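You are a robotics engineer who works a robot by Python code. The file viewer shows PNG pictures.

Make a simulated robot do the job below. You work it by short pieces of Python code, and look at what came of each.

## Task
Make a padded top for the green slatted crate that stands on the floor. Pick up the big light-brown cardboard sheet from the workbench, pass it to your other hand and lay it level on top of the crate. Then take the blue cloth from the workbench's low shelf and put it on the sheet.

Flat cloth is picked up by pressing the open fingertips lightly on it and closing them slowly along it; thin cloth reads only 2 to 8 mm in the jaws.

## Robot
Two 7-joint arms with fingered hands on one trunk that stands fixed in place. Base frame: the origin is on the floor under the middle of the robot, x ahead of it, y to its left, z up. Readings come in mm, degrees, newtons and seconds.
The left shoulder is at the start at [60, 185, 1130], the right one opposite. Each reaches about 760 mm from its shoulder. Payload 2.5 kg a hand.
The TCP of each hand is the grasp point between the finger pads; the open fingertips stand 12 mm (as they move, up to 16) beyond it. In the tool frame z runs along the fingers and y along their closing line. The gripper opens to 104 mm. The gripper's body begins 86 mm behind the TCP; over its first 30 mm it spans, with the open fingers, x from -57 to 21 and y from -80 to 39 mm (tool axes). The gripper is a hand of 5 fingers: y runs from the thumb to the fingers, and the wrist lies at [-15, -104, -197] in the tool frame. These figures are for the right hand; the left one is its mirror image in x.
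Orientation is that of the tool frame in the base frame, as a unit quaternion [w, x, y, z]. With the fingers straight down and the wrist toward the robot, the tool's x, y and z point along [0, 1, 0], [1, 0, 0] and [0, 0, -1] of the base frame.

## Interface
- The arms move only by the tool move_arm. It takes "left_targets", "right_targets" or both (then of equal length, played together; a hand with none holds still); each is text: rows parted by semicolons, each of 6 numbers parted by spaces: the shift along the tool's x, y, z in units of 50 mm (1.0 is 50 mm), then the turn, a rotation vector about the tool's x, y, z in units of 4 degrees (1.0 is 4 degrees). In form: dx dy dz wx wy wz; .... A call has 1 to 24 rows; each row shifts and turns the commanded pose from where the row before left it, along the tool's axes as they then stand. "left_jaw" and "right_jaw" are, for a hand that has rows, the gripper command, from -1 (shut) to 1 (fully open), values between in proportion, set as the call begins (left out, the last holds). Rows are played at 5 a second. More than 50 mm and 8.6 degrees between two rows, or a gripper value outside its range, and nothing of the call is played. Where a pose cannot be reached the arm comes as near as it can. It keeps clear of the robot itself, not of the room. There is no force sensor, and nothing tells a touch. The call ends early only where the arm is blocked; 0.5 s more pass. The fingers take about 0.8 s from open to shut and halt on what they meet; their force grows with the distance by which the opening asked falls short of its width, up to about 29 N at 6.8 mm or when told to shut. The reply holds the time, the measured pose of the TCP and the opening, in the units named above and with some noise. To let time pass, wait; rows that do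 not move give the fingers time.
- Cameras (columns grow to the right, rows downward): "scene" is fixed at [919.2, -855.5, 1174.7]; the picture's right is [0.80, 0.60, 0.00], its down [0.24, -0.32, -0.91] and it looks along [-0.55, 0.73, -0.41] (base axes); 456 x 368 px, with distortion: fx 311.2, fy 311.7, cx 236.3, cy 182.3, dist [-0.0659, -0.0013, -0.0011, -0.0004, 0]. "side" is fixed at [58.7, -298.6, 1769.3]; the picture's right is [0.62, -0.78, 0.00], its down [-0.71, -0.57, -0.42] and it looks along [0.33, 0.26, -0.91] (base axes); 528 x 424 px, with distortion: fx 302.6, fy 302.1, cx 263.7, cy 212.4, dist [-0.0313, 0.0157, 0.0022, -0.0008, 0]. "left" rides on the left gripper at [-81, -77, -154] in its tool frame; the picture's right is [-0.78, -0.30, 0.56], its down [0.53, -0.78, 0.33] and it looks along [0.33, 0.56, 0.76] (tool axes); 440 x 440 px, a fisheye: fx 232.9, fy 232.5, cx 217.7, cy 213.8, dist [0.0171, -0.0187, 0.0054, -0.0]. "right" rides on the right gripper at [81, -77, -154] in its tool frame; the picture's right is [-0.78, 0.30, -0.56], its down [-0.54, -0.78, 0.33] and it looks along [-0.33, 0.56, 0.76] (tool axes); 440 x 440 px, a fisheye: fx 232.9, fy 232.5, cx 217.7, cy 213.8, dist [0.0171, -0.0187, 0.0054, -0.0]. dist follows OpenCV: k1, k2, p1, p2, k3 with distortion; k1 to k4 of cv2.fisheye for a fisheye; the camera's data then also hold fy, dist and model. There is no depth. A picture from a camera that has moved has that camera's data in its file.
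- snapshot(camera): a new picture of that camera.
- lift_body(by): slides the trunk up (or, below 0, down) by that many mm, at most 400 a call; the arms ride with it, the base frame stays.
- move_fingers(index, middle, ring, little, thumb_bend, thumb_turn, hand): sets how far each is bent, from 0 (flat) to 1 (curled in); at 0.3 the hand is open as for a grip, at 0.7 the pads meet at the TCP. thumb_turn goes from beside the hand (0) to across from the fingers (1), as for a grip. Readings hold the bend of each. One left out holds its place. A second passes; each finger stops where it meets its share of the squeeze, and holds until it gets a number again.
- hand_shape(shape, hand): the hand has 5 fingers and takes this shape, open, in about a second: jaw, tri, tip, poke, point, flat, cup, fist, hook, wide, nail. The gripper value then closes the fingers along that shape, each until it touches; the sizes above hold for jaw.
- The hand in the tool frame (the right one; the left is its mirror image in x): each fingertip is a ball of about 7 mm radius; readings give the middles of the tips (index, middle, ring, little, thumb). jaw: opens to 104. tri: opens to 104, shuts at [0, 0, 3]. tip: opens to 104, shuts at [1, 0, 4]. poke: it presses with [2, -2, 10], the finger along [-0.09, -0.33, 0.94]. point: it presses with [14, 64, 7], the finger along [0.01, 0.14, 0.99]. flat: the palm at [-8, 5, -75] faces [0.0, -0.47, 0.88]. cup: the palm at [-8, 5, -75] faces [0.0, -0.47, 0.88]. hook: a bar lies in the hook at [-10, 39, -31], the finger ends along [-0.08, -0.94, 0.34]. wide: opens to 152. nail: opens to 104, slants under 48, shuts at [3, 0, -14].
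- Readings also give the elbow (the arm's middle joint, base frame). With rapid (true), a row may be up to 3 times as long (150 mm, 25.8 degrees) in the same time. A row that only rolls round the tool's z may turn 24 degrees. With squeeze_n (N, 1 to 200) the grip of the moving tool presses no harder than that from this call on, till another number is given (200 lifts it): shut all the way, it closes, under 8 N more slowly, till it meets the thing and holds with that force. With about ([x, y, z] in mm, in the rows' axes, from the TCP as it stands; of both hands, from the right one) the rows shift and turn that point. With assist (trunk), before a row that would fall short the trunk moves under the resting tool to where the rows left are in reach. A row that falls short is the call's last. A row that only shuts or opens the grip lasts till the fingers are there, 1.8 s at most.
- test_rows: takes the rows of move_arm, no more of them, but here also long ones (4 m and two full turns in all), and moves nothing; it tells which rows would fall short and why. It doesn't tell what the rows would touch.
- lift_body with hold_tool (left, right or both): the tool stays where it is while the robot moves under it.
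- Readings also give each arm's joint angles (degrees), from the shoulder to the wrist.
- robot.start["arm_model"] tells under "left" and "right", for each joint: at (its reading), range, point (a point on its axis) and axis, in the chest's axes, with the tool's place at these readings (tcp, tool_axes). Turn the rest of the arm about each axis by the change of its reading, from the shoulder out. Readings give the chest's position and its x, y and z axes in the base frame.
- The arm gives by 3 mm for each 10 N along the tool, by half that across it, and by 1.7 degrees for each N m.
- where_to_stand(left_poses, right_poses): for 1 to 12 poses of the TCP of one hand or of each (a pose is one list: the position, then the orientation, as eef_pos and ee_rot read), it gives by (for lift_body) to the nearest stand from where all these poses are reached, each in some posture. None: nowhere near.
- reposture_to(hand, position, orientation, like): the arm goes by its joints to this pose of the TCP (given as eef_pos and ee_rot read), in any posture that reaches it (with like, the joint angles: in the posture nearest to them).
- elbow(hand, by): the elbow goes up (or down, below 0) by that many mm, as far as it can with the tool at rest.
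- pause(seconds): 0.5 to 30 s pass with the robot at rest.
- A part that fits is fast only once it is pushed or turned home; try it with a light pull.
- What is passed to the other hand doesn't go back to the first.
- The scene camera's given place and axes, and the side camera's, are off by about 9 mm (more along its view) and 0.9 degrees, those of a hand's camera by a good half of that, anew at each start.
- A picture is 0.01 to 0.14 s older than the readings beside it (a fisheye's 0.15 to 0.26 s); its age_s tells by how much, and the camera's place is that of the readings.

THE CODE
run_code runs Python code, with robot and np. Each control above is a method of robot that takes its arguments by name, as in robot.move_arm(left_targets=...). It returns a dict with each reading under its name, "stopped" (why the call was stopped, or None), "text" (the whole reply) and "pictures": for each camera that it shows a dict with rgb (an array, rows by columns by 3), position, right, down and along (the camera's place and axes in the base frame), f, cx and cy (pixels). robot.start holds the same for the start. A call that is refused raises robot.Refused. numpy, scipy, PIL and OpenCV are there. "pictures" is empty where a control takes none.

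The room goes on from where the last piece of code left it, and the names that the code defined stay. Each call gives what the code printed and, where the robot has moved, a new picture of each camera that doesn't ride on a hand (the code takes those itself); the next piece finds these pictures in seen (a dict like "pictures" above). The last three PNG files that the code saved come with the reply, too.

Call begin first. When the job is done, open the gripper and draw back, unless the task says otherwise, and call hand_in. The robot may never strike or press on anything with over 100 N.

Request:
begin()

```text
The code runs in /workdir/runs/start0.
clock: 0.0
left_eef_pos: [466.1, 254.7, 1171.6]
left_ee_rot: [0.001, 0.707, 0.707, 0.001]
left_width: 103.8
left_shape: jaw
left_bend: [0.3, 0.3, 0.3, 0.3, 0.3, 0.97]
left_fingertips: [[-6.8, 57.7, 2.6], [11.1, 58.8, 3.8], [28.2, 61.3, 0.3], [43.1, 57.1, -19.3], [0.6, -59.4, 1.9]]
left_joint angles: [93.3, 47.0, -38.0, 92.9, 66.7, -115.2, 30.2]
left_elbow: [252.3, 374.0, 1157.9]
right_eef_pos: [503.1, -137.4, 1171.9]
right_ee_rot: [0.0, 0.707, 0.707, 0.001]
right_width: 103.7
right_shape: jaw
right_bend: [0.3, 0.3, 0.3, 0.3, 0.3, 0.97]
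right_fingertips: [[6.5, 59.1, 3.4], [-11.3, 59.1, 4.4], [-28.2, 58.5, -0.1], [-43.1, 57.7, -19.5], [0.1, -58.4, 2.0]]
right_joint angles: [105.9, 33.1, -60.3, 85.5, -109.5, 105.4, -134.9]
right_elbow: [283.3, -318.5, 1205.0]
trunk travel left (down, up): [-525.0, 415.0]
chest position: [0.2, 1.3, 1131.0]
chest axes: [[1.0, 0.0, 0.0], [0.0, 1.0, 0.0], [0.0, 0.0, 1.0]]
at 0 s; pictures: scene, side
```

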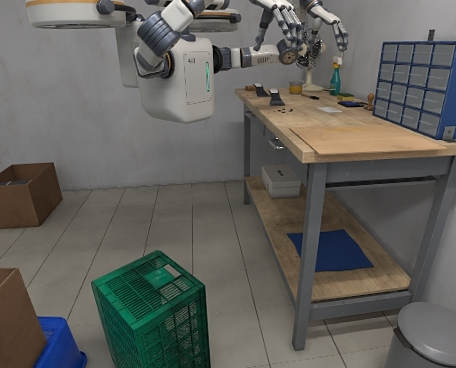

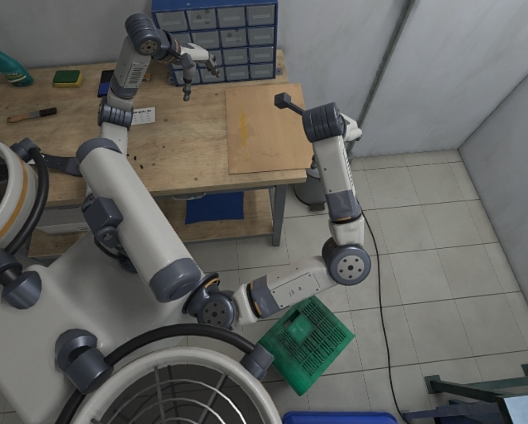

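```python
import cv2, json
from PIL import Image
print(robot.start.keys())
print(robot.start['arm_model'])
for k,v in robot.start['pictures'].items():
    print(k,{a:b for a,b in v.items() if a!='rgb'})
def save(p,name,s=2,crop=None):
    im=p['rgb'] if isinstance(p,dict) else p
    if crop: im=im[crop[1]:crop[3],crop[0]:crop[2]]
    im=cv2.resize(im,None,fx=s,fy=s,interpolation=cv2.INTER_CUBIC)
    Image.fromarray(im).save(name)
L=robot.snapshot(camera='left'); R=robot.snapshot(camera='right')
print(L.keys()); print(L['text'])
pl=L['pictures']['left']; pr=R['pictures']['right']
print({a:b for a,b in pl.items() if a!='rgb'})
save(np.hstack([pl['rgb'],pr['rgb']]),'h.png',2)
save(robot.start['pictures']['scene'],'sc.png',3)
save(robot.start['pictures']['side'],'sd.png',3)
```

```text
dict_keys(['stopped', 'text', 'clock', 'left_eef_pos', 'left_ee_rot', 'left_width', 'left_shape', 'left_bend', 'left_fingertips', 'left_joint angles', 'left_elbow', 'right_eef_pos', 'right_ee_rot', 'right_width', 'right_shape', 'right_bend', 'right_fingertips', 'right_joint angles', 'right_elbow', 'trunk travel left (down, up)', 'chest position', 'chest axes', 'pictures', 'arm_model'])
{'left': {'at': [93.33, 46.97, -37.97, 92.85, 66.72, -115.17, 30.23], 'range': [[-66.0, 170.0], [-23.0, 147.0], [-147.0, 147.0], [2.0, 144.0], [-164.0, 164.0], [-115.0, 115.0], [-172.0, 172.0]], 'point': [[60.0, 126.2, 0.0], [60.0, 185.0, 0.0], [115.2, 244.2, 3.2], [252.0, 374.0, 26.9], [296.7, 350.3, 96.0], [361.9, 269.7, 239.2], [395.0, 269.7, 195.3]], 'axis': [[0.0, -1.0, 0.0], [-0.058, 0.0, 0.9983], [-0.6812, -0.731, -0.0396], [0.611, -0.5379, -0.5807], [-0.3688, 0.4556, -0.8102], [-0.4019, -0.8641, -0.303], [-0.6017, -0.0003, 0.7987]], 'slides': [False, False, False, False, False, False, False], 'tcp': [466.3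, 254.7, 41.9], 'tool_axes': [[-0.0002, 1.0, 0.0001], [1.0, 0.0002, -0.0002], [-0.0002, 0.0001, -1.0]]}, 'right': {'at': [105.89, 33.14, -60.34, 85.53, -109.52, 105.37, -134.86], 'range': [[-66.0, 170.0], [-23.0, 147.0], [-147.0, 147.0], [2.0, 144.0], [-164.0, 164.0], [-115.0, 115.0], [-172.0, 172.0]], 'point': [[60.0, -126.2, 0.0], [60.0, -185.0, 0.0], [125.2, -229.3, 18.6], [283.9, -318.1, 74.0], [331.3, -273.3, 129.4], [399.1, -152.6, 239.4], [432.2, -152.5, 195.4]], 'axis': [[0.0, -1.0, 0.0], [0.2738, 0.0, -0.9618], [0.8053, -0.5467, 0.2292], [-0.4981, -0.4143, 0.7617], [0.3832, 0.6828, 0.622], [-0.5667, 0.7056, -0.4255], [0.6018, 0.0017, -0.7987]], 'slides': [False, False, False, False, False, False, False], 'tcp': [503.5, -137.2, 42.1], 'tool_axes': [[-0.0008, 1.0, 0.0015], [1.0, 0.0008, -0.0001], [-0.0001, 0.0015, -1.0]]}}
scene {'position': array([ 919.2, -855.5, 1174.7]), 'right': array([0.7972, 0.6037, 0.    ]), 'down': array([ 0.245 , -0.3236, -0.9139]), 'along': array([-0.5518,  0.7286, -0.4059]), 'f': 311.2, 'cx': 236.3, 'cy': 182.3, 'fy': 311.7, 'dist': array([-0.0659, -0.0013, -0.0011, -0.0004,  0.    ]), 'model': 'radial', 'age_s': 0.044}
right {'position': array([ 426.1,  -56.1, 1326.7]), 'right': array([ 0.2983, -0.7767,  0.5547]), 'down': array([-0.7761, -0.5357, -0.3327]), 'along': array([ 0.5555, -0.3313, -0.7626]), 'f': 232.9, 'cx': 217.7, 'cy': 213.8, 'fy': 232.5, 'dist': array([ 0.0171, -0.0187,  0.0054, -0.    ]), 'model': 'fisheye', 'age_s': 0.24}
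left {'position': array([ 389.2,  173.3, 1326.3]), 'right': array([-0.2964, -0.7761, -0.5565]), 'down': array([-0.7773,  0.5347, -0.3317]), 'along': array([ 0.555 ,  0.3343, -0.7618]), 'f': 232.9, 'cx': 217.7, 'cy': 213.8, 'fy': 232.5, 'dist': array([ 0.0171, -0.0187,  0.0054, -0.    ]), 'model': 'fisheye', 'age_s': 0.209}
side {'position': array([  58.7, -298.6, 1769.3]), 'right': array([ 0.624 , -0.7814,  0.    ]), 'down': array([-0.7099, -0.5669, -0.4178]), 'along': array([ 0.3265,  0.2607, -0.9085]), 'f': 302.6, 'cx': 263.7, 'cy': 212.4, 'fy': 302.1, 'dist': array([-0.0313,  0.0157,  0.0022, -0.0008,  0.    ]), 'model': 'radial', 'age_s': 0.034}
dict_keys(['stopped', 'text', 'taken', 'pictures'])
taken
{'position': array([ 389.2,  173.3, 1326.3]), 'right': array([-0.2964, -0.7761, -0.5565]), 'down': array([-0.7773,  0.5347, -0.3317]), 'along': array([ 0.555 ,  0.3343, -0.7618]), 'f': 232.9, 'cx': 217.7, 'cy': 213.8, 'fy': 232.5, 'dist': array([ 0.0171, -0.0187,  0.0054, -0.    ]), 'model': 'fisheye', 'age_s': 0.209}
at 0 s; pictures: h.png, sc.png, sd.png
```

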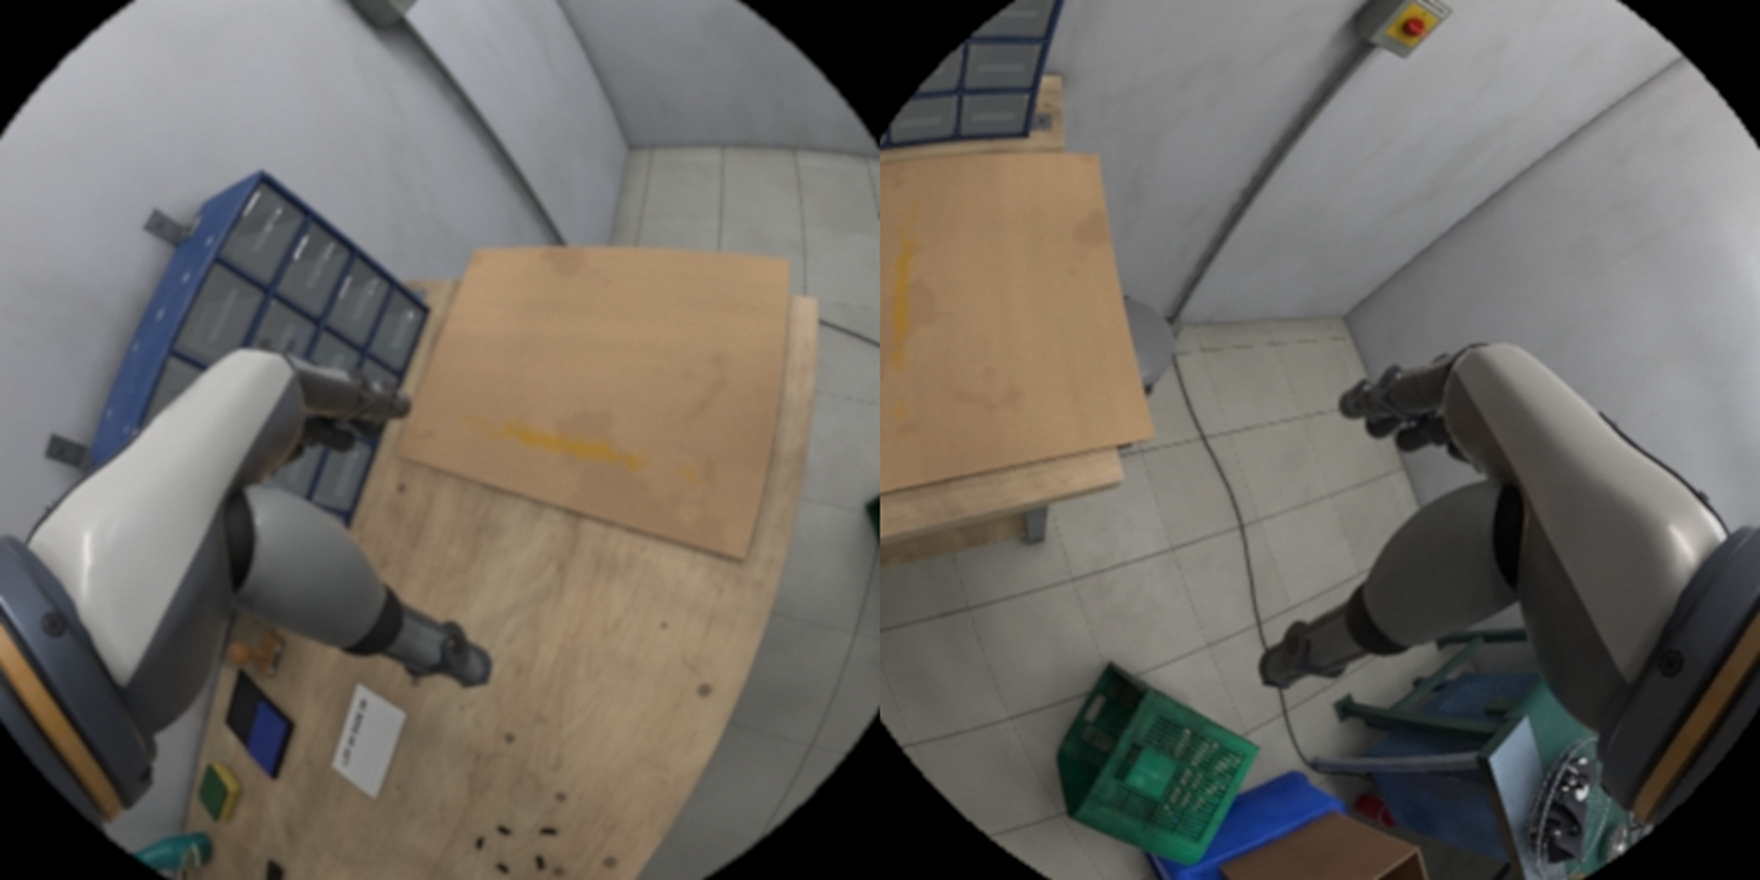

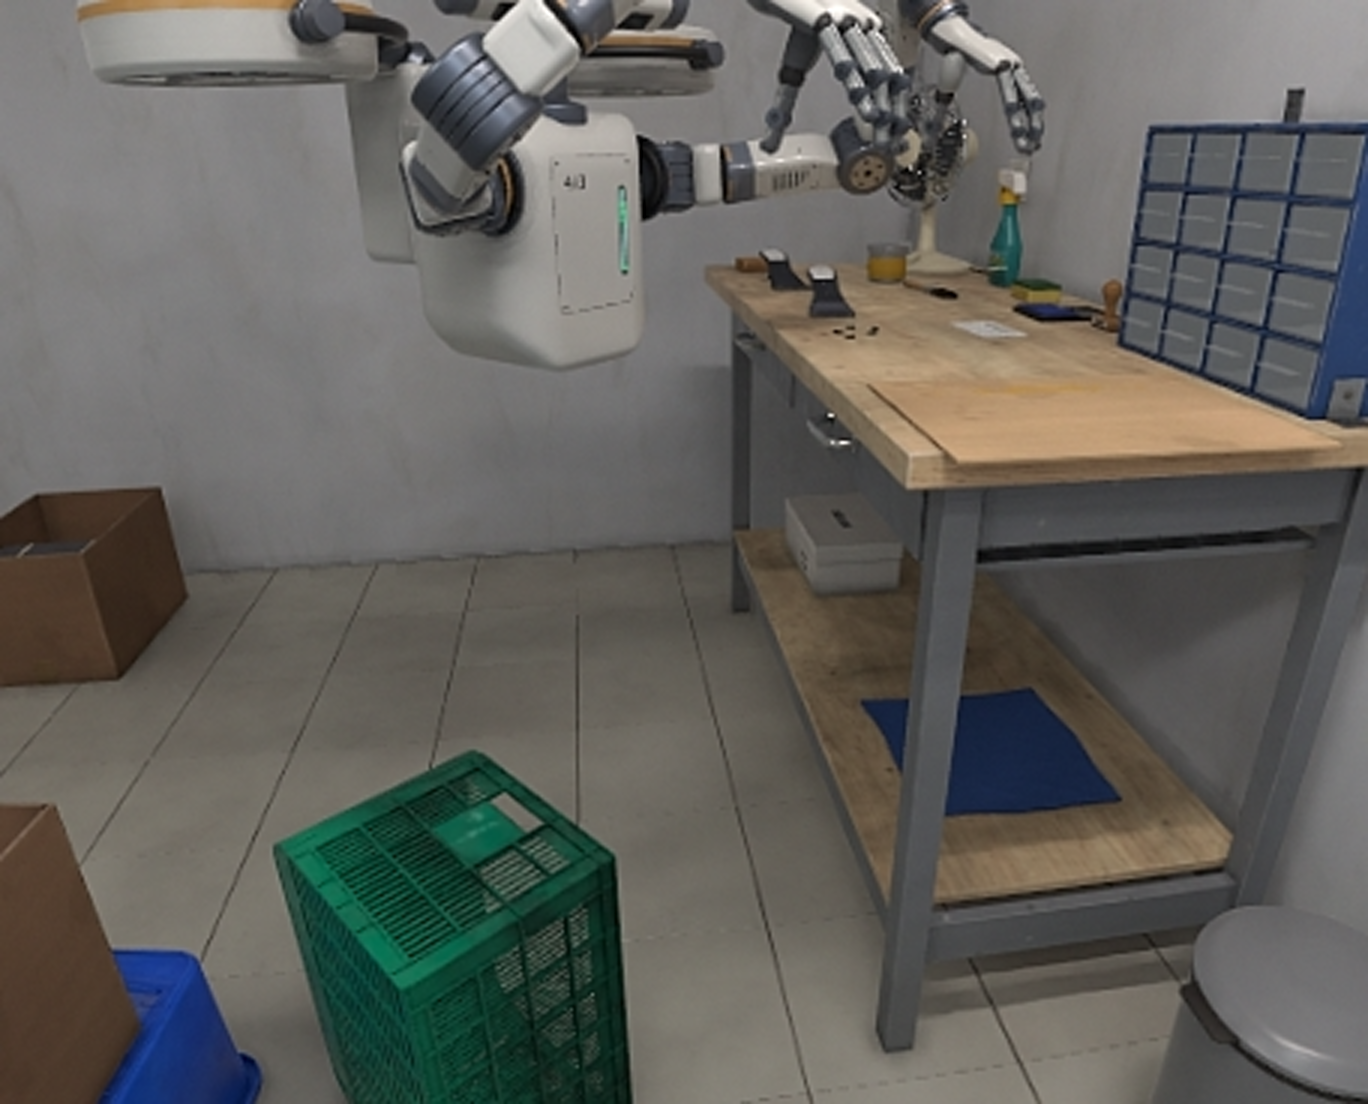

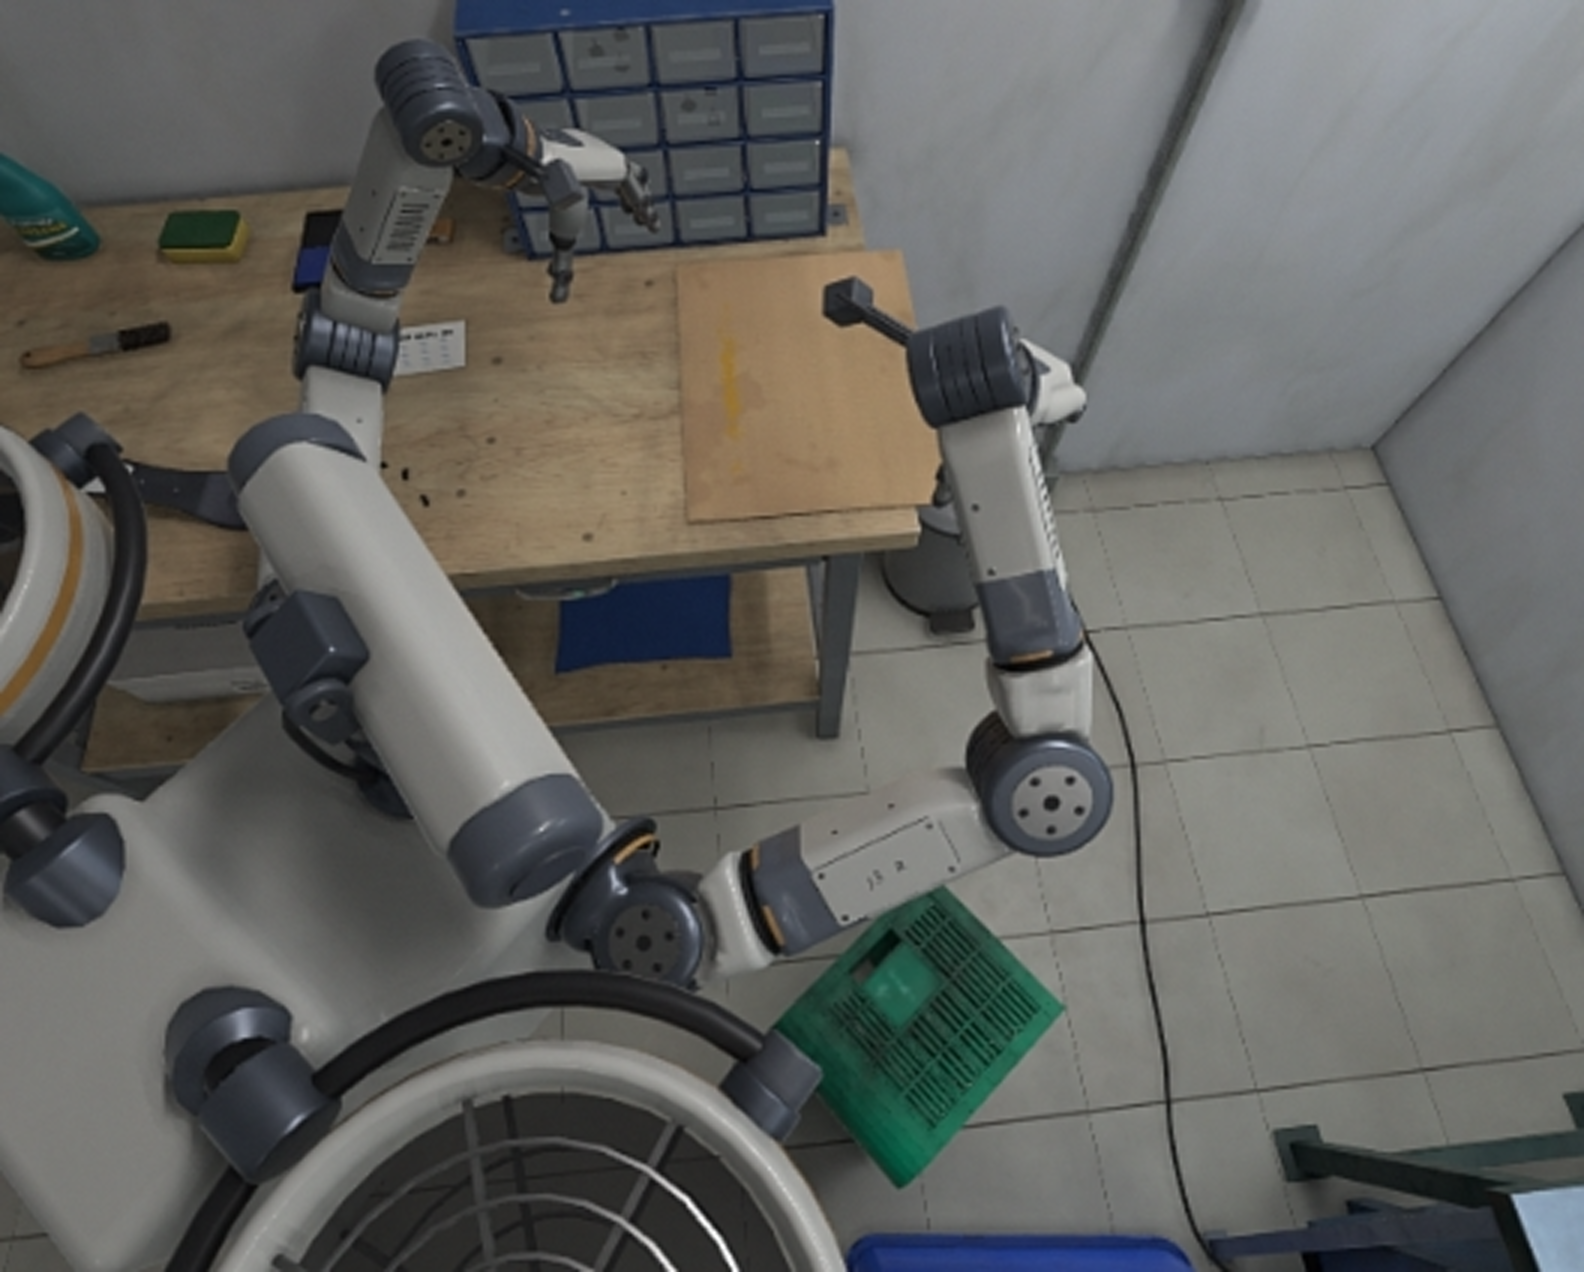

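```python
from scipy.spatial.transform import Rotation as Rot
def ray(p,u,v):
    K=np.array([[p['f'],0,p['cx']],[0,p['fy'],p['cy']],[0,0,1.]])
    pt=np.array([[[u,v]]],float)
    if p['model']=='fisheye':
        x=(u-p['cx'])/p['f']; y=(v-p['cy'])/p['fy']; td=np.hypot(x,y); k=p['dist']; t=td
        for _ in range(30):
            t-= (t*(1+k[0]*t**2+k[1]*t**4+k[2]*t**6+k[3]*t**8)-td)/(1+3*k[0]*t**2+5*k[1]*t**4+7*k[2]*t**6+9*k[3]*t**8)
        c=np.array([x/td*np.sin(t),y/td*np.sin(t),np.cos(t)]) if td>1e-9 else np.array([0,0,1.])
    else:
        x,y=cv2.undistortPoints(pt,K,np.array(p['dist']))[0,0]; c=np.array([x,y,1.])
    d=c[0]*p['right']+c[1]*p['down']+c[2]*p['along']
    return np.array(p['position'],float),d/np.linalg.norm(d)
def proj(p,X):
    X=np.atleast_2d(np.array(X,float))-p['position']
    c=np.stack([X@p['right'],X@p['down'],X@p['along']],1); k=p['dist']
    if p['model']=='fisheye':
        r=np.hypot(c[:,0],c[:,1]); t=np.arctan2(r,c[:,2]); td=t*(1+k[0]*t**2+k[1]*t**4+k[2]*t**6+k[3]*t**8)
        x=c[:,0]/r*td; y=c[:,1]/r*td
    else:
        a=c[:,0]/c[:,2]; b=c[:,1]/c[:,2]; r2=a*a+b*b; g=1+k[0]*r2+k[1]*r2**2+k[4]*r2**3
        x=a*g+2*k[2]*a*b+k[3]*(r2+2*a*a); y=b*g+k[2]*(r2+2*b*b)+2*k[3]*a*b
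    return np.stack([x*p['f']+p['cx'],y*p['fy']+p['cy']],1)
def tri(*obs):
    A=np.zeros((3,3)); b=np.zeros(3); rs=[]
    for p,u,v in obs:
        o,d=ray(p,u,v); M=np.eye(3)-np.outer(d,d); A+=M; b+=M@o; rs.append((o,M))
    X=np.linalg.solve(A,b)
    return X.round(1),[round(float(np.linalg.norm(M@(X-o))),1) for o,M in rs]
def onz(p,u,v,z):
    o,d=ray(p,u,v); return (o+d*(z-o[2])/d[2]).round(1)
sc=robot.start['pictures']['scene']; sd=robot.start['pictures']['side']
def S(p,u,v,s,ox=0): return (p,(u-ox+.5)/s-.5,(v+.5)/s-.5)
print('sheet near-left',tri(S(sc,868,385,3),S(sd,688,520,3),S(pl,745,558,2)))
print('sheet near-right',tri(S(sc,958,462,3),S(pr,1154,437,2,880),S(pl,789,260,2)))
print('sheet far-right',tri(S(sc,1340,445,3),S(sd,902,251,3),S(pr,1098,154,2,880),S(pl,474,248,2)))
print('sheet far-left',tri(S(sd,678,265,3),S(pl,399,454,2)))
print('bench near-right',tri(S(sc,910,456,3),S(sd,918,510,3),S(pr,1117,449,2,880),S(pl,817,298,2)))
print('bench far-right',tri(S(sd,848,149,3),S(pr,1061,76,2,880)))
print('crate A',tri(S(sc,474,752,3),S(sd,775,1025,3)))
print('crate B',tri(S(sc,614,853,3),S(sd,945,887,3),S(pr,1150,690,2,880)))
print('crate C',tri(S(sc,402,988,3),S(sd,1064,1008,3),S(pr,1259,749,2,880)))
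print('crate D',tri(S(sc,275,848,3),S(sd,902,1187,3),S(pr,1195,864,2,880)))
print('cloth nl',tri(S(sc,862,702,3),S(sd,556,672,3)))
print('leg bottom',tri(S(sc,890,1050,3),S(sd,828,738,3)))
print('shelf nl',tri(S(sc,735,532,3),S(sd,82,770,3)))
```

```text
sheet near-left (array([408.7, 135.4, 900.2]), [1.8, 4.2, 3.6])
sheet near-right (array([616. , -81.5, 903.9]), [1.0, 1.9, 2.7])
sheet far-right (array([902. , 196.6, 907.4]), [2.9, 9.2, 2.4, 10.6])
sheet far-left (array([749. , 459.2, 832.5]), [0.7, 0.7])
bench near-right (array([572.4, -66. , 904.7]), [13.4, 8.6, 12.8, 8.3])
bench far-right (array([978.7, 345.4, 933.7]), [5.9, 5.9])
crate A (array([  74.9, -254.7,  445.6]), [4.8, 4.8])
crate B (array([ 367. , -315.7,  475.3]), [13.6, 19.3, 6.5])
crate C (array([ 330.1, -551.4,  472.9]), [5.8, 4.8, 7.6])
crate D (array([  32.9, -513.2,  449.2]), [8.7, 12.7, 15.4])
cloth nl (array([285.5, 431.3, 247.8]), [0.4, 0.4])
leg bottom (array([575.1,  19.6, -20.2]), [5.9, 5.9])
shelf nl (array([-372.2,  961.9,  231.2]), [2.9, 2.9])
at 0 s; pictures: none, as the robot has not moved
```

```python
np.set_printoptions(suppress=True,precision=3,linewidth=160)
st=dict(robot.start)
def upd(r):
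    for k,v in r.items():
        if k not in('pictures',): st[k]=v
    return r
def q2R(q): return Rot.from_quat([q[1],q[2],q[3],q[0]]).as_matrix()
def R2q(R):
    x,y,z,w=Rot.from_matrix(R).as_quat(); return [float(w),float(x),float(y),float(z)]
def pose(h): return np.array(st[h+'_eef_pos'],float),q2R(st[h+'_ee_rot'])
def mkR(z,y):
    z=np.array(z,float); z/=np.linalg.norm(z); y=np.array(y,float); y-=z*(y@z); y/=np.linalg.norm(y)
    return np.stack([np.cross(y,z),y,z],1)
def interp(p0,R0,p1,R1,n):
    w=Rot.from_matrix(R0.T@R1).as_rotvec()
    return [(p0+(p1-p0)*k/n,R0@Rot.from_rotvec(w*k/n).as_matrix()) for k in range(1,n+1)]
def nsteps(p0,R0,p1,R1,step,ang):
    return max(1,int(np.ceil(max(np.linalg.norm(p1-p0)/step,np.degrees(Rot.from_matrix(R0.T@R1).magnitude())/ang))))
def rows(p0,R0,path):
    out=[]
    for p,R in path:
        d=R0.T@(p-p0)/50; w=np.degrees(Rot.from_matrix(R0.T@R).as_rotvec())/4
        out.append(' '.join('%.4f'%a for a in list(d)+list(w))); p0,R0=p,R
    return out
def show(h=None):
    for k in ([h] if h else ['left','right']):
        p,R=pose(k); print(k,'p',p,'z',R[:,2].round(2),'y',R[:,1].round(2),'w',st[k+'_width'],'q',st[k+'_joint angles'],'el',st[k+'_elbow'])
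    print('chest',st['chest position'],'t',st['clock'])
def go(h,p1,R1=None,step=30,ang=6,jaw=None,test=False,**kw):
    p0,R0=pose(h); p1=np.array(p1,float); R1=R0 if R1 is None else R1
    n=nsteps(p0,R0,p1,R1,step,ang); rs=rows(p0,R0,interp(p0,R0,p1,R1,n))
    if test:
        n=min(n,24); rs=rows(p0,R0,interp(p0,R0,p1,R1,n))
        r=robot.test_rows(**{h+'_targets':'; '.join(rs)}); print(r['text']); return r
    for i in range(0,len(rs),24):
        a={h+'_targets':'; '.join(rs[i:i+24])}; a.update(kw)
        if jaw is not None: a[h+'_jaw']=jaw
        r=upd(robot.move_arm(**a))
        if r['stopped']: print('STOPPED',r['stopped']); break
    p,R=pose(h); e=np.linalg.norm(p-p1); ea=np.degrees(Rot.from_matrix(R.T@R1).magnitude())
    if e>3 or ea>1.5: print('ERR',e,ea,r['text'][:600])
    return r
# arm model
AM=robot.start['arm_model']
def fk(h,q,full=False):
    m=AM[h]; R=np.eye(3); t=np.zeros(3); pts=[]; axs=[]
    for i in range(7):
        a=np.array(m['axis'][i]); a/=np.linalg.norm(a); c=np.array(m['point'][i])
        pts.append(R@c+t); axs.append(R@a)
        Ri=Rot.from_rotvec(a*np.radians(q[i]-m['at'][i])).as_matrix()
        t=R@(c-Ri@c)+t; R=R@Ri
    p=R@np.array(m['tcp'])+t; Rt=R@np.array(m['tool_axes']).T
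    return (p,Rt,np.array(pts),np.array(axs)) if full else (p,Rt)
def ik(h,p,R,q0,cz,it=60,margin=3):
    rg=np.array(AM[h]['range']); lo=rg[:,0]+margin; hi=rg[:,1]-margin
    q=np.clip(np.array(q0,float),lo,hi); p=np.array(p,float)-[0,0,cz]
    for _ in range(it):
        pp,RR,pts,axs=fk(h,q,True)
        e=np.r_[(p-pp)/200,Rot.from_matrix(R@RR.T).as_rotvec()]
        if np.linalg.norm(e)<2e-3: break
        J=np.vstack([np.cross(axs,pp-pts).T/200,axs.T]); act=np.ones(7,bool)
        for _ in range(3):
            Ja=J*act; dq=np.degrees(Ja.T@np.linalg.solve(Ja@Ja.T+0.003*np.eye(6),e))
            bad=((q<=lo+1e-6)&(dq<0))|((q>=hi-1e-6)&(dq>0))
            if not (bad&act).any(): break
            act&=~bad
        s=np.abs(dq).max(); dq*=min(1,20/max(s,1e-9)); q=np.clip(q+dq,lo,hi)
    return q,np.linalg.norm(e)
def ikall(h,p,R,cz,n=20,seed=0):
    rng=np.random.default_rng(seed); rg=np.array(AM[h]['range']); out=[]
    for _ in range(n):
        q,e=ik(h,p,R,rng.uniform(rg[:,0],rg[:,1]),cz)
        if e<5e-3: out.append((np.minimum(q-rg[:,0],rg[:,1]-q).min(),q,fk(h,q,True)[2][3]+[0,0,cz]))
    out.sort(key=lambda a:-a[0]); return out
for h in AM: print(fk(h,st[h+'_joint angles']), fk(h,[0,0,0,2,0,0,0],True))
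pics=[]
def snap(c,tag=None):
    p=robot.snapshot(camera=c)['pictures'][c]; p=dict(p); p['cam']=c; p['tag']=tag; pics.append(p); return p
for c,p in (('scene',sc),('side',sd),('left',pl),('right',pr)):
    p['cam']=c; p['tag']='start'; pics.append(p)
```

```text
(array([466.175, 254.922,  41.551]), array([[-0.   ,  1.   , -0.001],
       [ 1.   ,  0.   ,  0.002],
       [ 0.002, -0.001, -1.   ]])) (array([  41.299,  170.004, -752.116]), array([[ 0.   ,  0.819, -0.574],
       [ 1.   ,  0.   ,  0.   ],
       [ 0.   , -0.574, -0.819]]), array([[  60.   ,  126.2  ,    0.   ],
       [  60.   ,  185.   ,    0.   ],
       [  59.986,  184.978,  -81.006],
       [  79.916,  184.984, -270.021],
       [  62.802,  185.052, -353.936],
       [  68.934,  185.016, -530.616],
       [  70.875,  185.022, -585.562]]), array([[ 0.   , -1.   ,  0.   ],
       [ 1.   ,  0.   , -0.   ],
       [ 0.   , -0.   ,  1.   ],
       [ 0.   , -1.   , -0.   ],
       [-0.035, -0.   ,  0.999],
       [ 0.   , -1.   , -0.   ],
       [-0.035, -0.   ,  0.999]]))
(array([ 503.374, -136.984,   42.292]), array([[-0.002,  1.   , -0.   ],
       [ 1.   ,  0.002,  0.002],
       [ 0.002, -0.   , -1.   ]])) (array([  41.583, -170.041, -752.144]), array([[-0.   ,  0.819, -0.574],
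       [ 1.   , -0.   , -0.   ],
       [-0.   , -0.574, -0.819]]), array([[  60.   , -126.2  ,    0.   ],
       [  60.   , -185.   ,    0.   ],
       [  60.038, -185.028,  -80.991],
       [  80.01 , -184.982, -270.045],
       [  62.97 , -185.017, -353.905],
       [  69.158, -184.981, -530.617],
       [  71.105, -185.023, -585.643]]), array([[ 0.   , -1.   ,  0.   ],
       [-1.   ,  0.   , -0.   ],
       [-0.   , -0.   , -1.   ],
       [ 0.   , -1.   ,  0.   ],
       [ 0.035, -0.   , -0.999],
       [ 0.   , -1.   ,  0.   ],
       [ 0.035, -0.   , -0.999]]))
at 0 s; pictures: none, as the robot has not moved
```

```python
UP=np.array([0,0,1.])
def hd(deg,el=0): return np.array([np.cos(np.radians(deg))*np.cos(np.radians(el)),np.sin(np.radians(deg))*np.cos(np.radians(el)),np.sin(np.radians(el))])
def rep(name,h,p,R,czs,n=12):
    for cz in czs:
        o=ikall(h,p,R,cz,n)
        print(name,h,cz,len(o),[(round(m),q.round().astype(int).tolist(),e.round().astype(int).tolist()) for m,q,e in o[:2]])
rep('corner up','right',[622,-53,900],mkR(hd(48),UP),[850,1000,1130])
rep('corner up','left',[622,-53,900],mkR(hd(44),UP),[850,1000])
rep('front mid up','right',[450,-30,900],mkR(hd(44),UP),[850,1000,1130])
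rep('front mid dn','right',[450,-30,900],mkR(hd(44),-UP),[1000,1130])
rep('ho up','right',[401,-114,1080],mkR(hd(44),UP),[1130,1300])
rep('ho up','left',[441,83,1080],mkR(hd(-46),UP),[1130,1300])
rep('ho dn','left',[441,83,1080],mkR(hd(-46),-UP),[1130,1300])
rep('lay up','left',[226,-261,470],mkR(hd(-100),UP),[620,720])
rep('lay dn','left',[226,-261,470],mkR(hd(-100),-UP),[720,850,950])
```

```text
corner up right 850 8 [(45, [50, 22, -26, 75, -20, 28, 72], [267, -277, 702]), (27, [47, 14, -14, 75, 137, -32, -94], [267, -245, 686])]
corner up right 1000 8 [(26, [38, 3, 1, 56, 134, -57, -113], [240, -197, 798]), (20, [53, 28, -64, 56, -144, -54, -150], [263, -296, 860])]
corner up right 1130 0 []
corner up left 850 0 []
corner up left 1000 0 []
front mid up right 850 10 [(15, [23, 34, -23, 129, -30, -4, 79], [166, -328, 647]), (15, [23, 34, -23, 129, 142, 4, -93], [167, -331, 648])]
front mid up right 1000 9 [(26, [-3, 3, -4, 112, 129, -39, -107], [67, -198, 730]), (23, [-3, 0, -2, 112, -55, 41, 76], [66, -185, 729])]
front mid up right 1130 9 [(19, [-3, -4, 3, 83, -44, 64, 53], [66, -167, 860]), (15, [-3, -8, 8, 83, 129, -68, -124], [68, -148, 862])]
front mid dn right 1000 7 [(9, [106, 57, -106, 135, -126, 41, 54], [217, -402, 1039]), (9, [34, 29, -24, 135, -131, 88, 15], [210, -310, 813])]
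front mid dn right 1130 6 [(9, [0, -10, -1, 128, -155, 87, -38], [79, -136, 864]), (7, [105, 42, -140, 128, -6, -33, -74], [267, -355, 1170])]
ho up right 1130 5 [(17, [-9, 7, 15, 127, -56, 44, 97], [38, -221, 863]), (17, [-11, 18, 9, 127, 139, -35, -96], [29, -272, 876])]
ho up right 1300 9 [(22, [-11, -1, 17, 93, 135, -72, -115], [26, -187, 1031]), (21, [-11, -2, 18, 93, -46, 73, 66], [27, -183, 1031])]
ho up left 1130 9 [(25, [-1, 17, 1, 119, 135, -33, -96], [77, 264, 872]), (25, [0, 12, 4, 119, -52, 36, 90], [78, 244, 866])]
ho up left 1300 9 [(25, [-4, 2, 8, 86, -41, 67, 60], [62, 199, 1030]), (22, [-3, -1, 12, 86, 133, -70, -117], [65, 183, 1029])]
ho dn left 1130 8 [(9, [-23, 123, 28, 135, -90, 19, 27], [137, 407, 1264]), (9, [109, 72, -97, 135, -97, 44, 24], [157, 436, 1161])]
ho dn left 1300 7 [(14, [75, 69, -103, 130, -147, 26, 44], [171, 430, 1266]), (14, [0, 12, 1, 130, -135, 83, -28], [80, 243, 1036])]
lay up left 620 6 [(13, [6, -10, -47, 85, -51, 57, 70], [100, 124, 359]), (11, [43, 4, -93, 85, -152, -48, -161], [242, 184, 420])]
lay up left 720 5 [(10, [39, -5, -105, 56, -150, -70, -162], [225, 143, 510]), (9, [8, -14, -43, 56, -47, 75, 52], [110, 106, 466])]
lay dn left 720 2 [(21, [19, -2, -62, 108, -137, 71, -28], [157, 158, 469]), (17, [91, -6, -123, 108, 15, -15, -106], [327, 141, 714])]
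lay dn left 850 2 [(22, [11, -1, -62, 86, -132, 52, -51], [120, 164, 587]), (17, [65, -6, -128, 86, 1, -8, -113], [297, 142, 726])]
lay dn left 950 4 [(19, [32, -4, -101, 56, -78, 17, -74], [200, 147, 721]), (16, [12, -7, -62, 56, -114, 38, -79], [123, 134, 692])]
at 0 s; pictures: none, as the robot has not moved
```

```python
def snapall(tag,cams=('left','right','scene','side')):
    out={}
    for c in cams:
        p=snap(c,tag); out[c]=p
        p['st']={k:st[k] for k in st if k!='text'}
    return out
r=upd(robot.lift_body(by=120)); show()
robot.pause(seconds=0.5)
v1=snapall('v1')
Rr=mkR(hd(20,-70),hd(20,20)); Rl=mkR(hd(-10,-70),hd(-10,20))
go('right',[520,-200,1100],Rr,test=True)
go('left',[470,180,1100],Rl,test=True)
```

```text
left p [ 465.8  255.7 1290.5] z [ 0.  0. -1.] y [1. 0. 0.] w 103.8 q [93.7, 47.0, -38.3, 92.5, 66.9, -115.1, 30.2] el [253.2, 374.9, 1276.7]
right p [ 503.3 -136.3 1291.8] z [ 0.  0. -1.] y [ 1. -0.  0.] w 103.7 q [106.4, 33.1, -60.7, 85.2, -109.2, 105.3, -134.9] el [282.4, -316.5, 1322.3]
chest [0.8, -0.1, 1247.7] t 2.0
every row is in reach
right fingertips at the last pose, as now bent (base frame): [[570.0, -176.0, 1117.0], [577.0, -192.0, 1117.0], [581.0, -208.0, 1120.0], [579.0, -225.0, 1138.0], [468.0, -220.0, 1078.0]]
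every row is in reach
left fingertips at the last pose, as now bent (base frame): [[524.0, 164.0, 1118.0], [528.0, 180.0, 1118.0], [530.0, 197.0, 1122.0], [524.0, 213.0, 1139.0], [416.0, 189.0, 1079.0]]
at 3 s; pictures: scene, side
```

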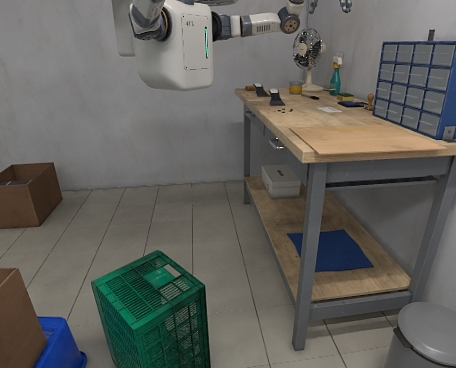

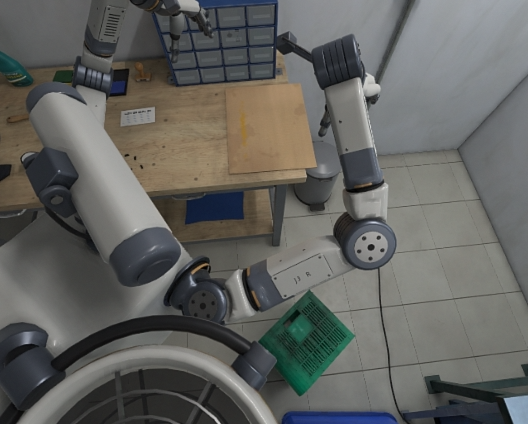

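```python
def settle(): return upd(robot.pause(seconds=0.5))
go('right',[520,-200,1100],Rr); go('left',[470,180,1100],Rl); settle(); show()
v2=snapall('v2')
Rr=mkR(hd(45,-75),hd(45,15)); Rl=mkR(hd(0,-85),hd(20,5))
go('right',[500,-130,1040],Rr); go('left',[380,170,1060],Rl); settle(); show()
v3=snapall('v3')
save(np.hstack([v2['left']['rgb'],v2['right']['rgb']]),'a.png',2)
save(np.hstack([v3['left']['rgb'],v3['right']['rgb']]),'b.png',2)
```

```text
left p [ 470.6  179.6 1101.2] z [ 0.33 -0.06 -0.94] y [ 0.93 -0.16  0.34] w 103.8 q [51.4, 67.1, -47.2, 132.0, 40.3, -66.4, 52.6] el [159.5, 429.2, 1189.2]
right p [ 519.4 -200.8 1100.9] z [ 0.32  0.11 -0.94] y [0.89 0.32 0.34] w 103.7 q [67.5, 69.4, -63.9, 114.3, -122.1, 46.3, -147.6] el [166.9, -432.0, 1219.4]
chest [-0.7, -0.4, 1252.2] t 6.6
ERR 16.359400967028076 4.332002937299722 clock: 8.4
left_eef_pos: [470.1, 180.2, 1100.9]
left_ee_rot: [0.13, 0.755, 0.634, 0.11]
left_width: 103.8
left_shape: jaw
left_bend: [0.3, 0.3, 0.3, 0.3, 0.3, 0.97]
left_fingertips: [[-6.8, 57.7, 2.6], [11.1, 58.8, 3.8], [28.2, 61.3, 0.3], [43.1, 57.1, -19.3], [0.6, -59.4, 1.9]]
left_joint angles: [51.3, 66.9, -46.7, 131.9, 40.5, -66.7, 52.3]
left_elbow: [162.3, 427.2, 1187.5]
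right_eef_pos: [503.5, -141.3, 1051.3]
right_ee_rot: [0.059, 0.412, 0.9, 0.126]
right_width: 103.7
right_shape: jaw
right_bend: [0.3, 0.3, 0.3, 0.3, 0.3, 0.97]
right_fingertips: [[6.5, 59.1, 3.4], [-11.3, 59.1, 4.4], [-2
left p [ 380.8  168.7 1058.3] z [ 0.09 -0.   -1.  ] y [0.94 0.34 0.09] w 103.8 q [55.3, 52.2, -54.8, 143.8, 37.4, -112.4, 87.0] el [212.7, 388.6, 1157.1]
right p [ 503.1 -141.1 1049.1] z [ 0.21  0.18 -0.96] y [0.73 0.63 0.27] w 103.7 q [97.8, 63.2, -107.9, 107.7, -95.9, 25.8, -172.9] el [198.3, -416.1, 1261.9]
chest [0.9, -0.1, 1250.8] t 10.5
at 11 s; pictures: scene, side, a.png, b.png
```

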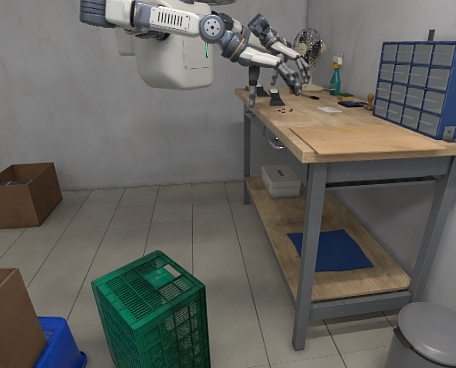

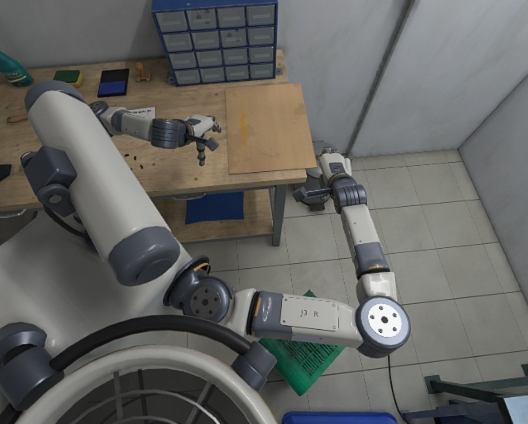

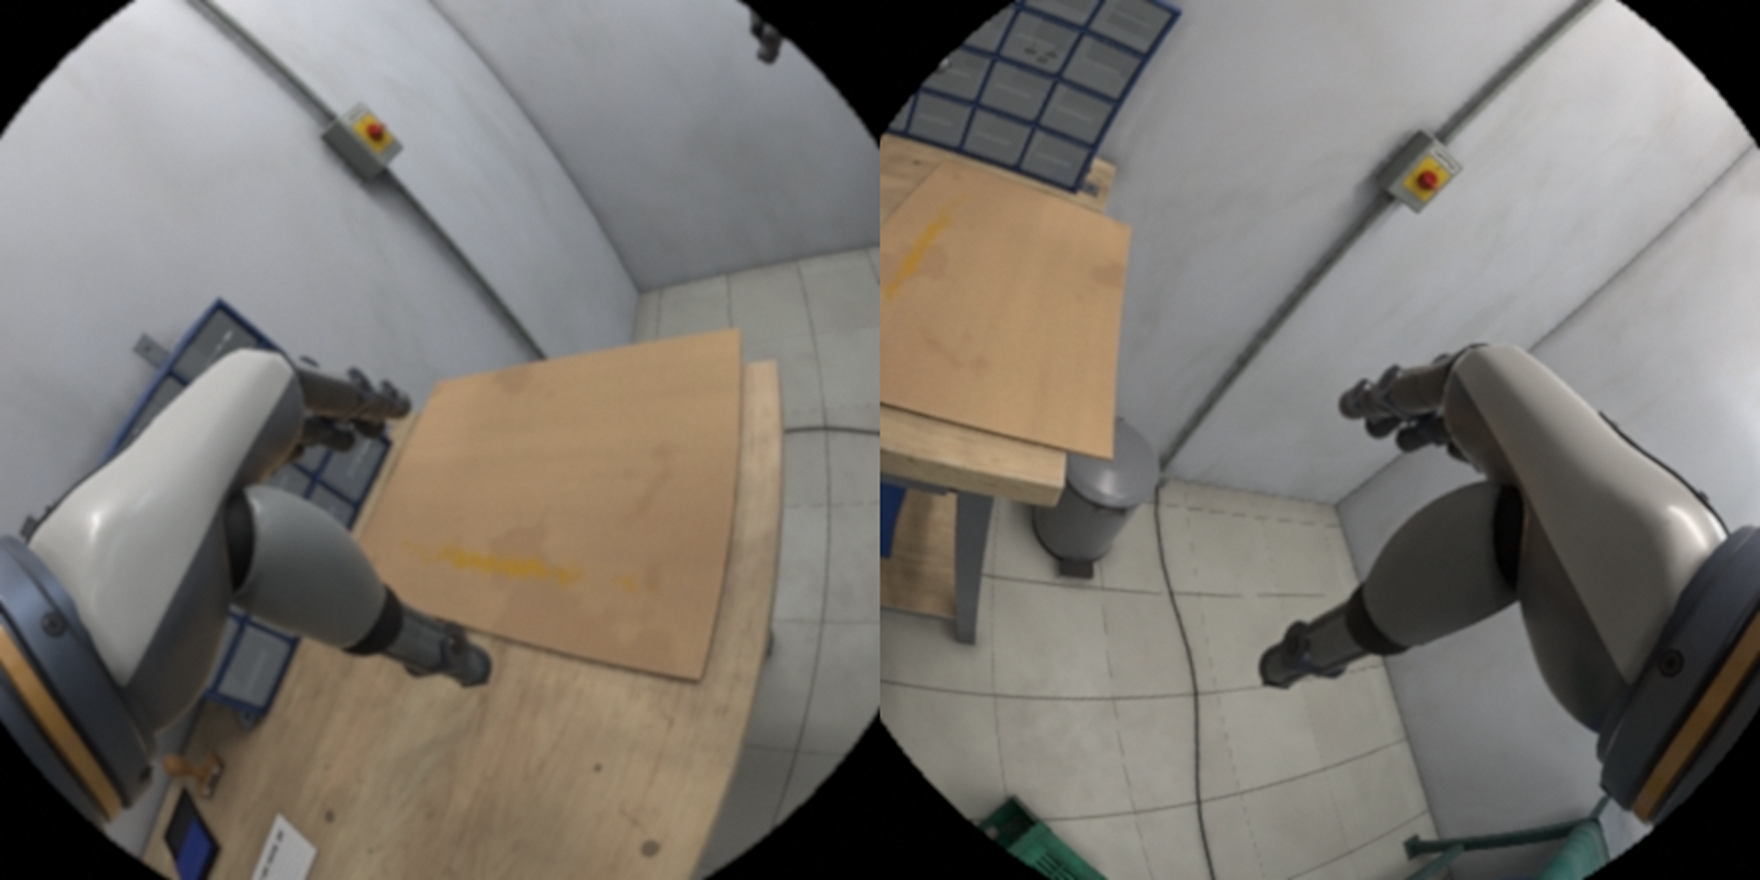

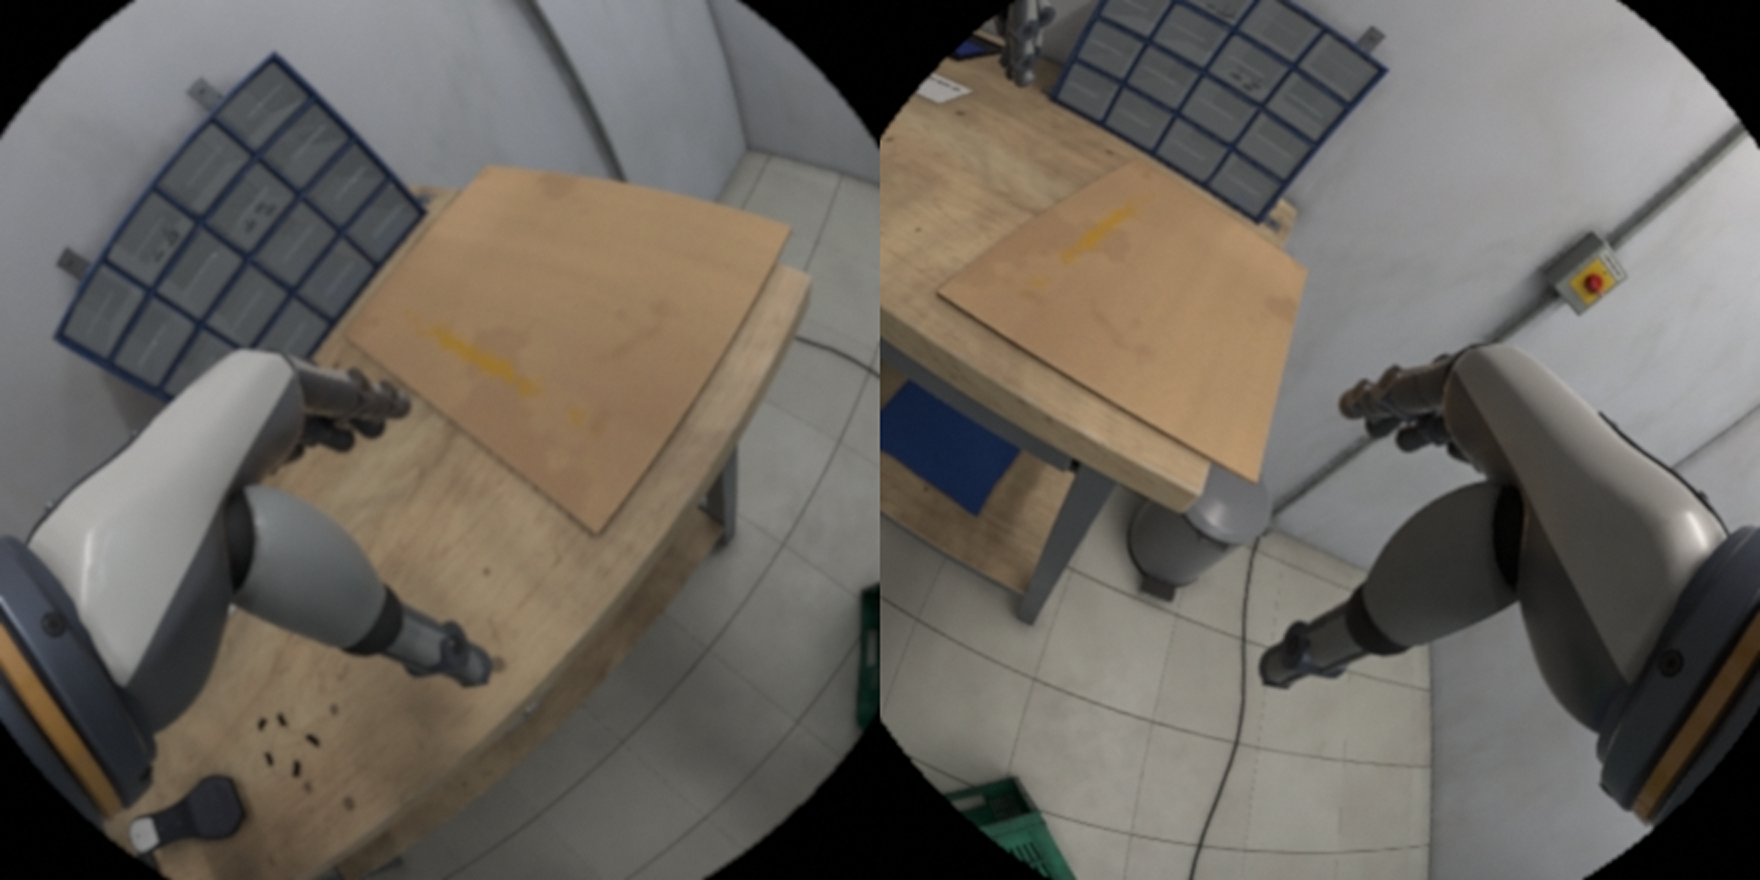

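```python
Rr=mkR(hd(-20,-85),hd(-20,5))
go('right',[430,-300,1100],Rr); settle(); show('right')
go('left',[430,200,1150],mkR(hd(-20,-70),hd(-35,20))); settle()
v4=snapall('v4')
Rr=mkR([0,0,-1],hd(-75))
r=go('right',[340,-380,1000],Rr,test=True)
save(np.hstack([v4['left']['rgb'],v4['right']['rgb']]),'a.png',2)
show()
```

```text
right p [ 430.1 -302.5 1101.2] z [ 0.09 -0.03 -1.  ] y [ 0.94 -0.34  0.09] w 103.7 q [106.2, 81.6, -98.2, 127.9, -122.1, 77.8, -111.1] el [119.2, -446.7, 1262.5]
chest [0.9, -0.1, 1250.8] t 13.7
ERR 102.93619382899288 52.88057627957936 clock: 14.2
left_eef_pos: [384.1, 169.1, 1063.2]
left_ee_rot: [0.043, 0.592, 0.804, 0.03]
left_width: 103.8
left_shape: jaw
left_bend: [0.3, 0.3, 0.3, 0.3, 0.3, 0.97]
left_fingertips: [[-6.8, 57.7, 2.6], [11.1, 58.8, 3.8], [28.2, 61.3, 0.3], [43.1, 57.1, -19.3], [0.6, -59.4, 1.9]]
left_joint angles: [55.3, 54.2, -53.6, 144.0, 38.3, -109.1, 84.3]
left_elbow: [208.4, 393.7, 1160.9]
left hand out of reach, approached as far as the arm can: row 1 (row 1: joint 4 at its end (1 is at the shoulder); short by 5.0 mm and 3.0 degrees)
right_eef_pos: [430.1, -302.4, 1101.1]
right_ee_rot: [0.035, 0.817, 0
every row is in reach
right fingertips at the last pose, as now bent (base frame): [[361.0, -433.0, 996.0], [345.0, -439.0, 995.0], [328.0, -443.0, 999.0], [313.0, -445.0, 1019.0], [325.0, -322.0, 997.0]]
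left p [ 384.   169.2 1063.2] z [ 0.11 -0.01 -0.99] y [0.95 0.3  0.1 ] w 103.8 q [55.2, 54.2, -53.6, 144.0, 38.3, -109.2, 84.4] el [208.4, 393.7, 1160.9]
right p [ 430.1 -302.5 1101.1] z [ 0.08 -0.03 -1.  ] y [ 0.94 -0.34  0.09] w 103.7 q [106.2, 81.6, -98.2, 127.8, -122.1, 77.8, -111.1] el [119.2, -446.7, 1262.5]
chest [0.9, -0.1, 1250.8] t 14.7
at 15 s; pictures: scene, side, a.png
```

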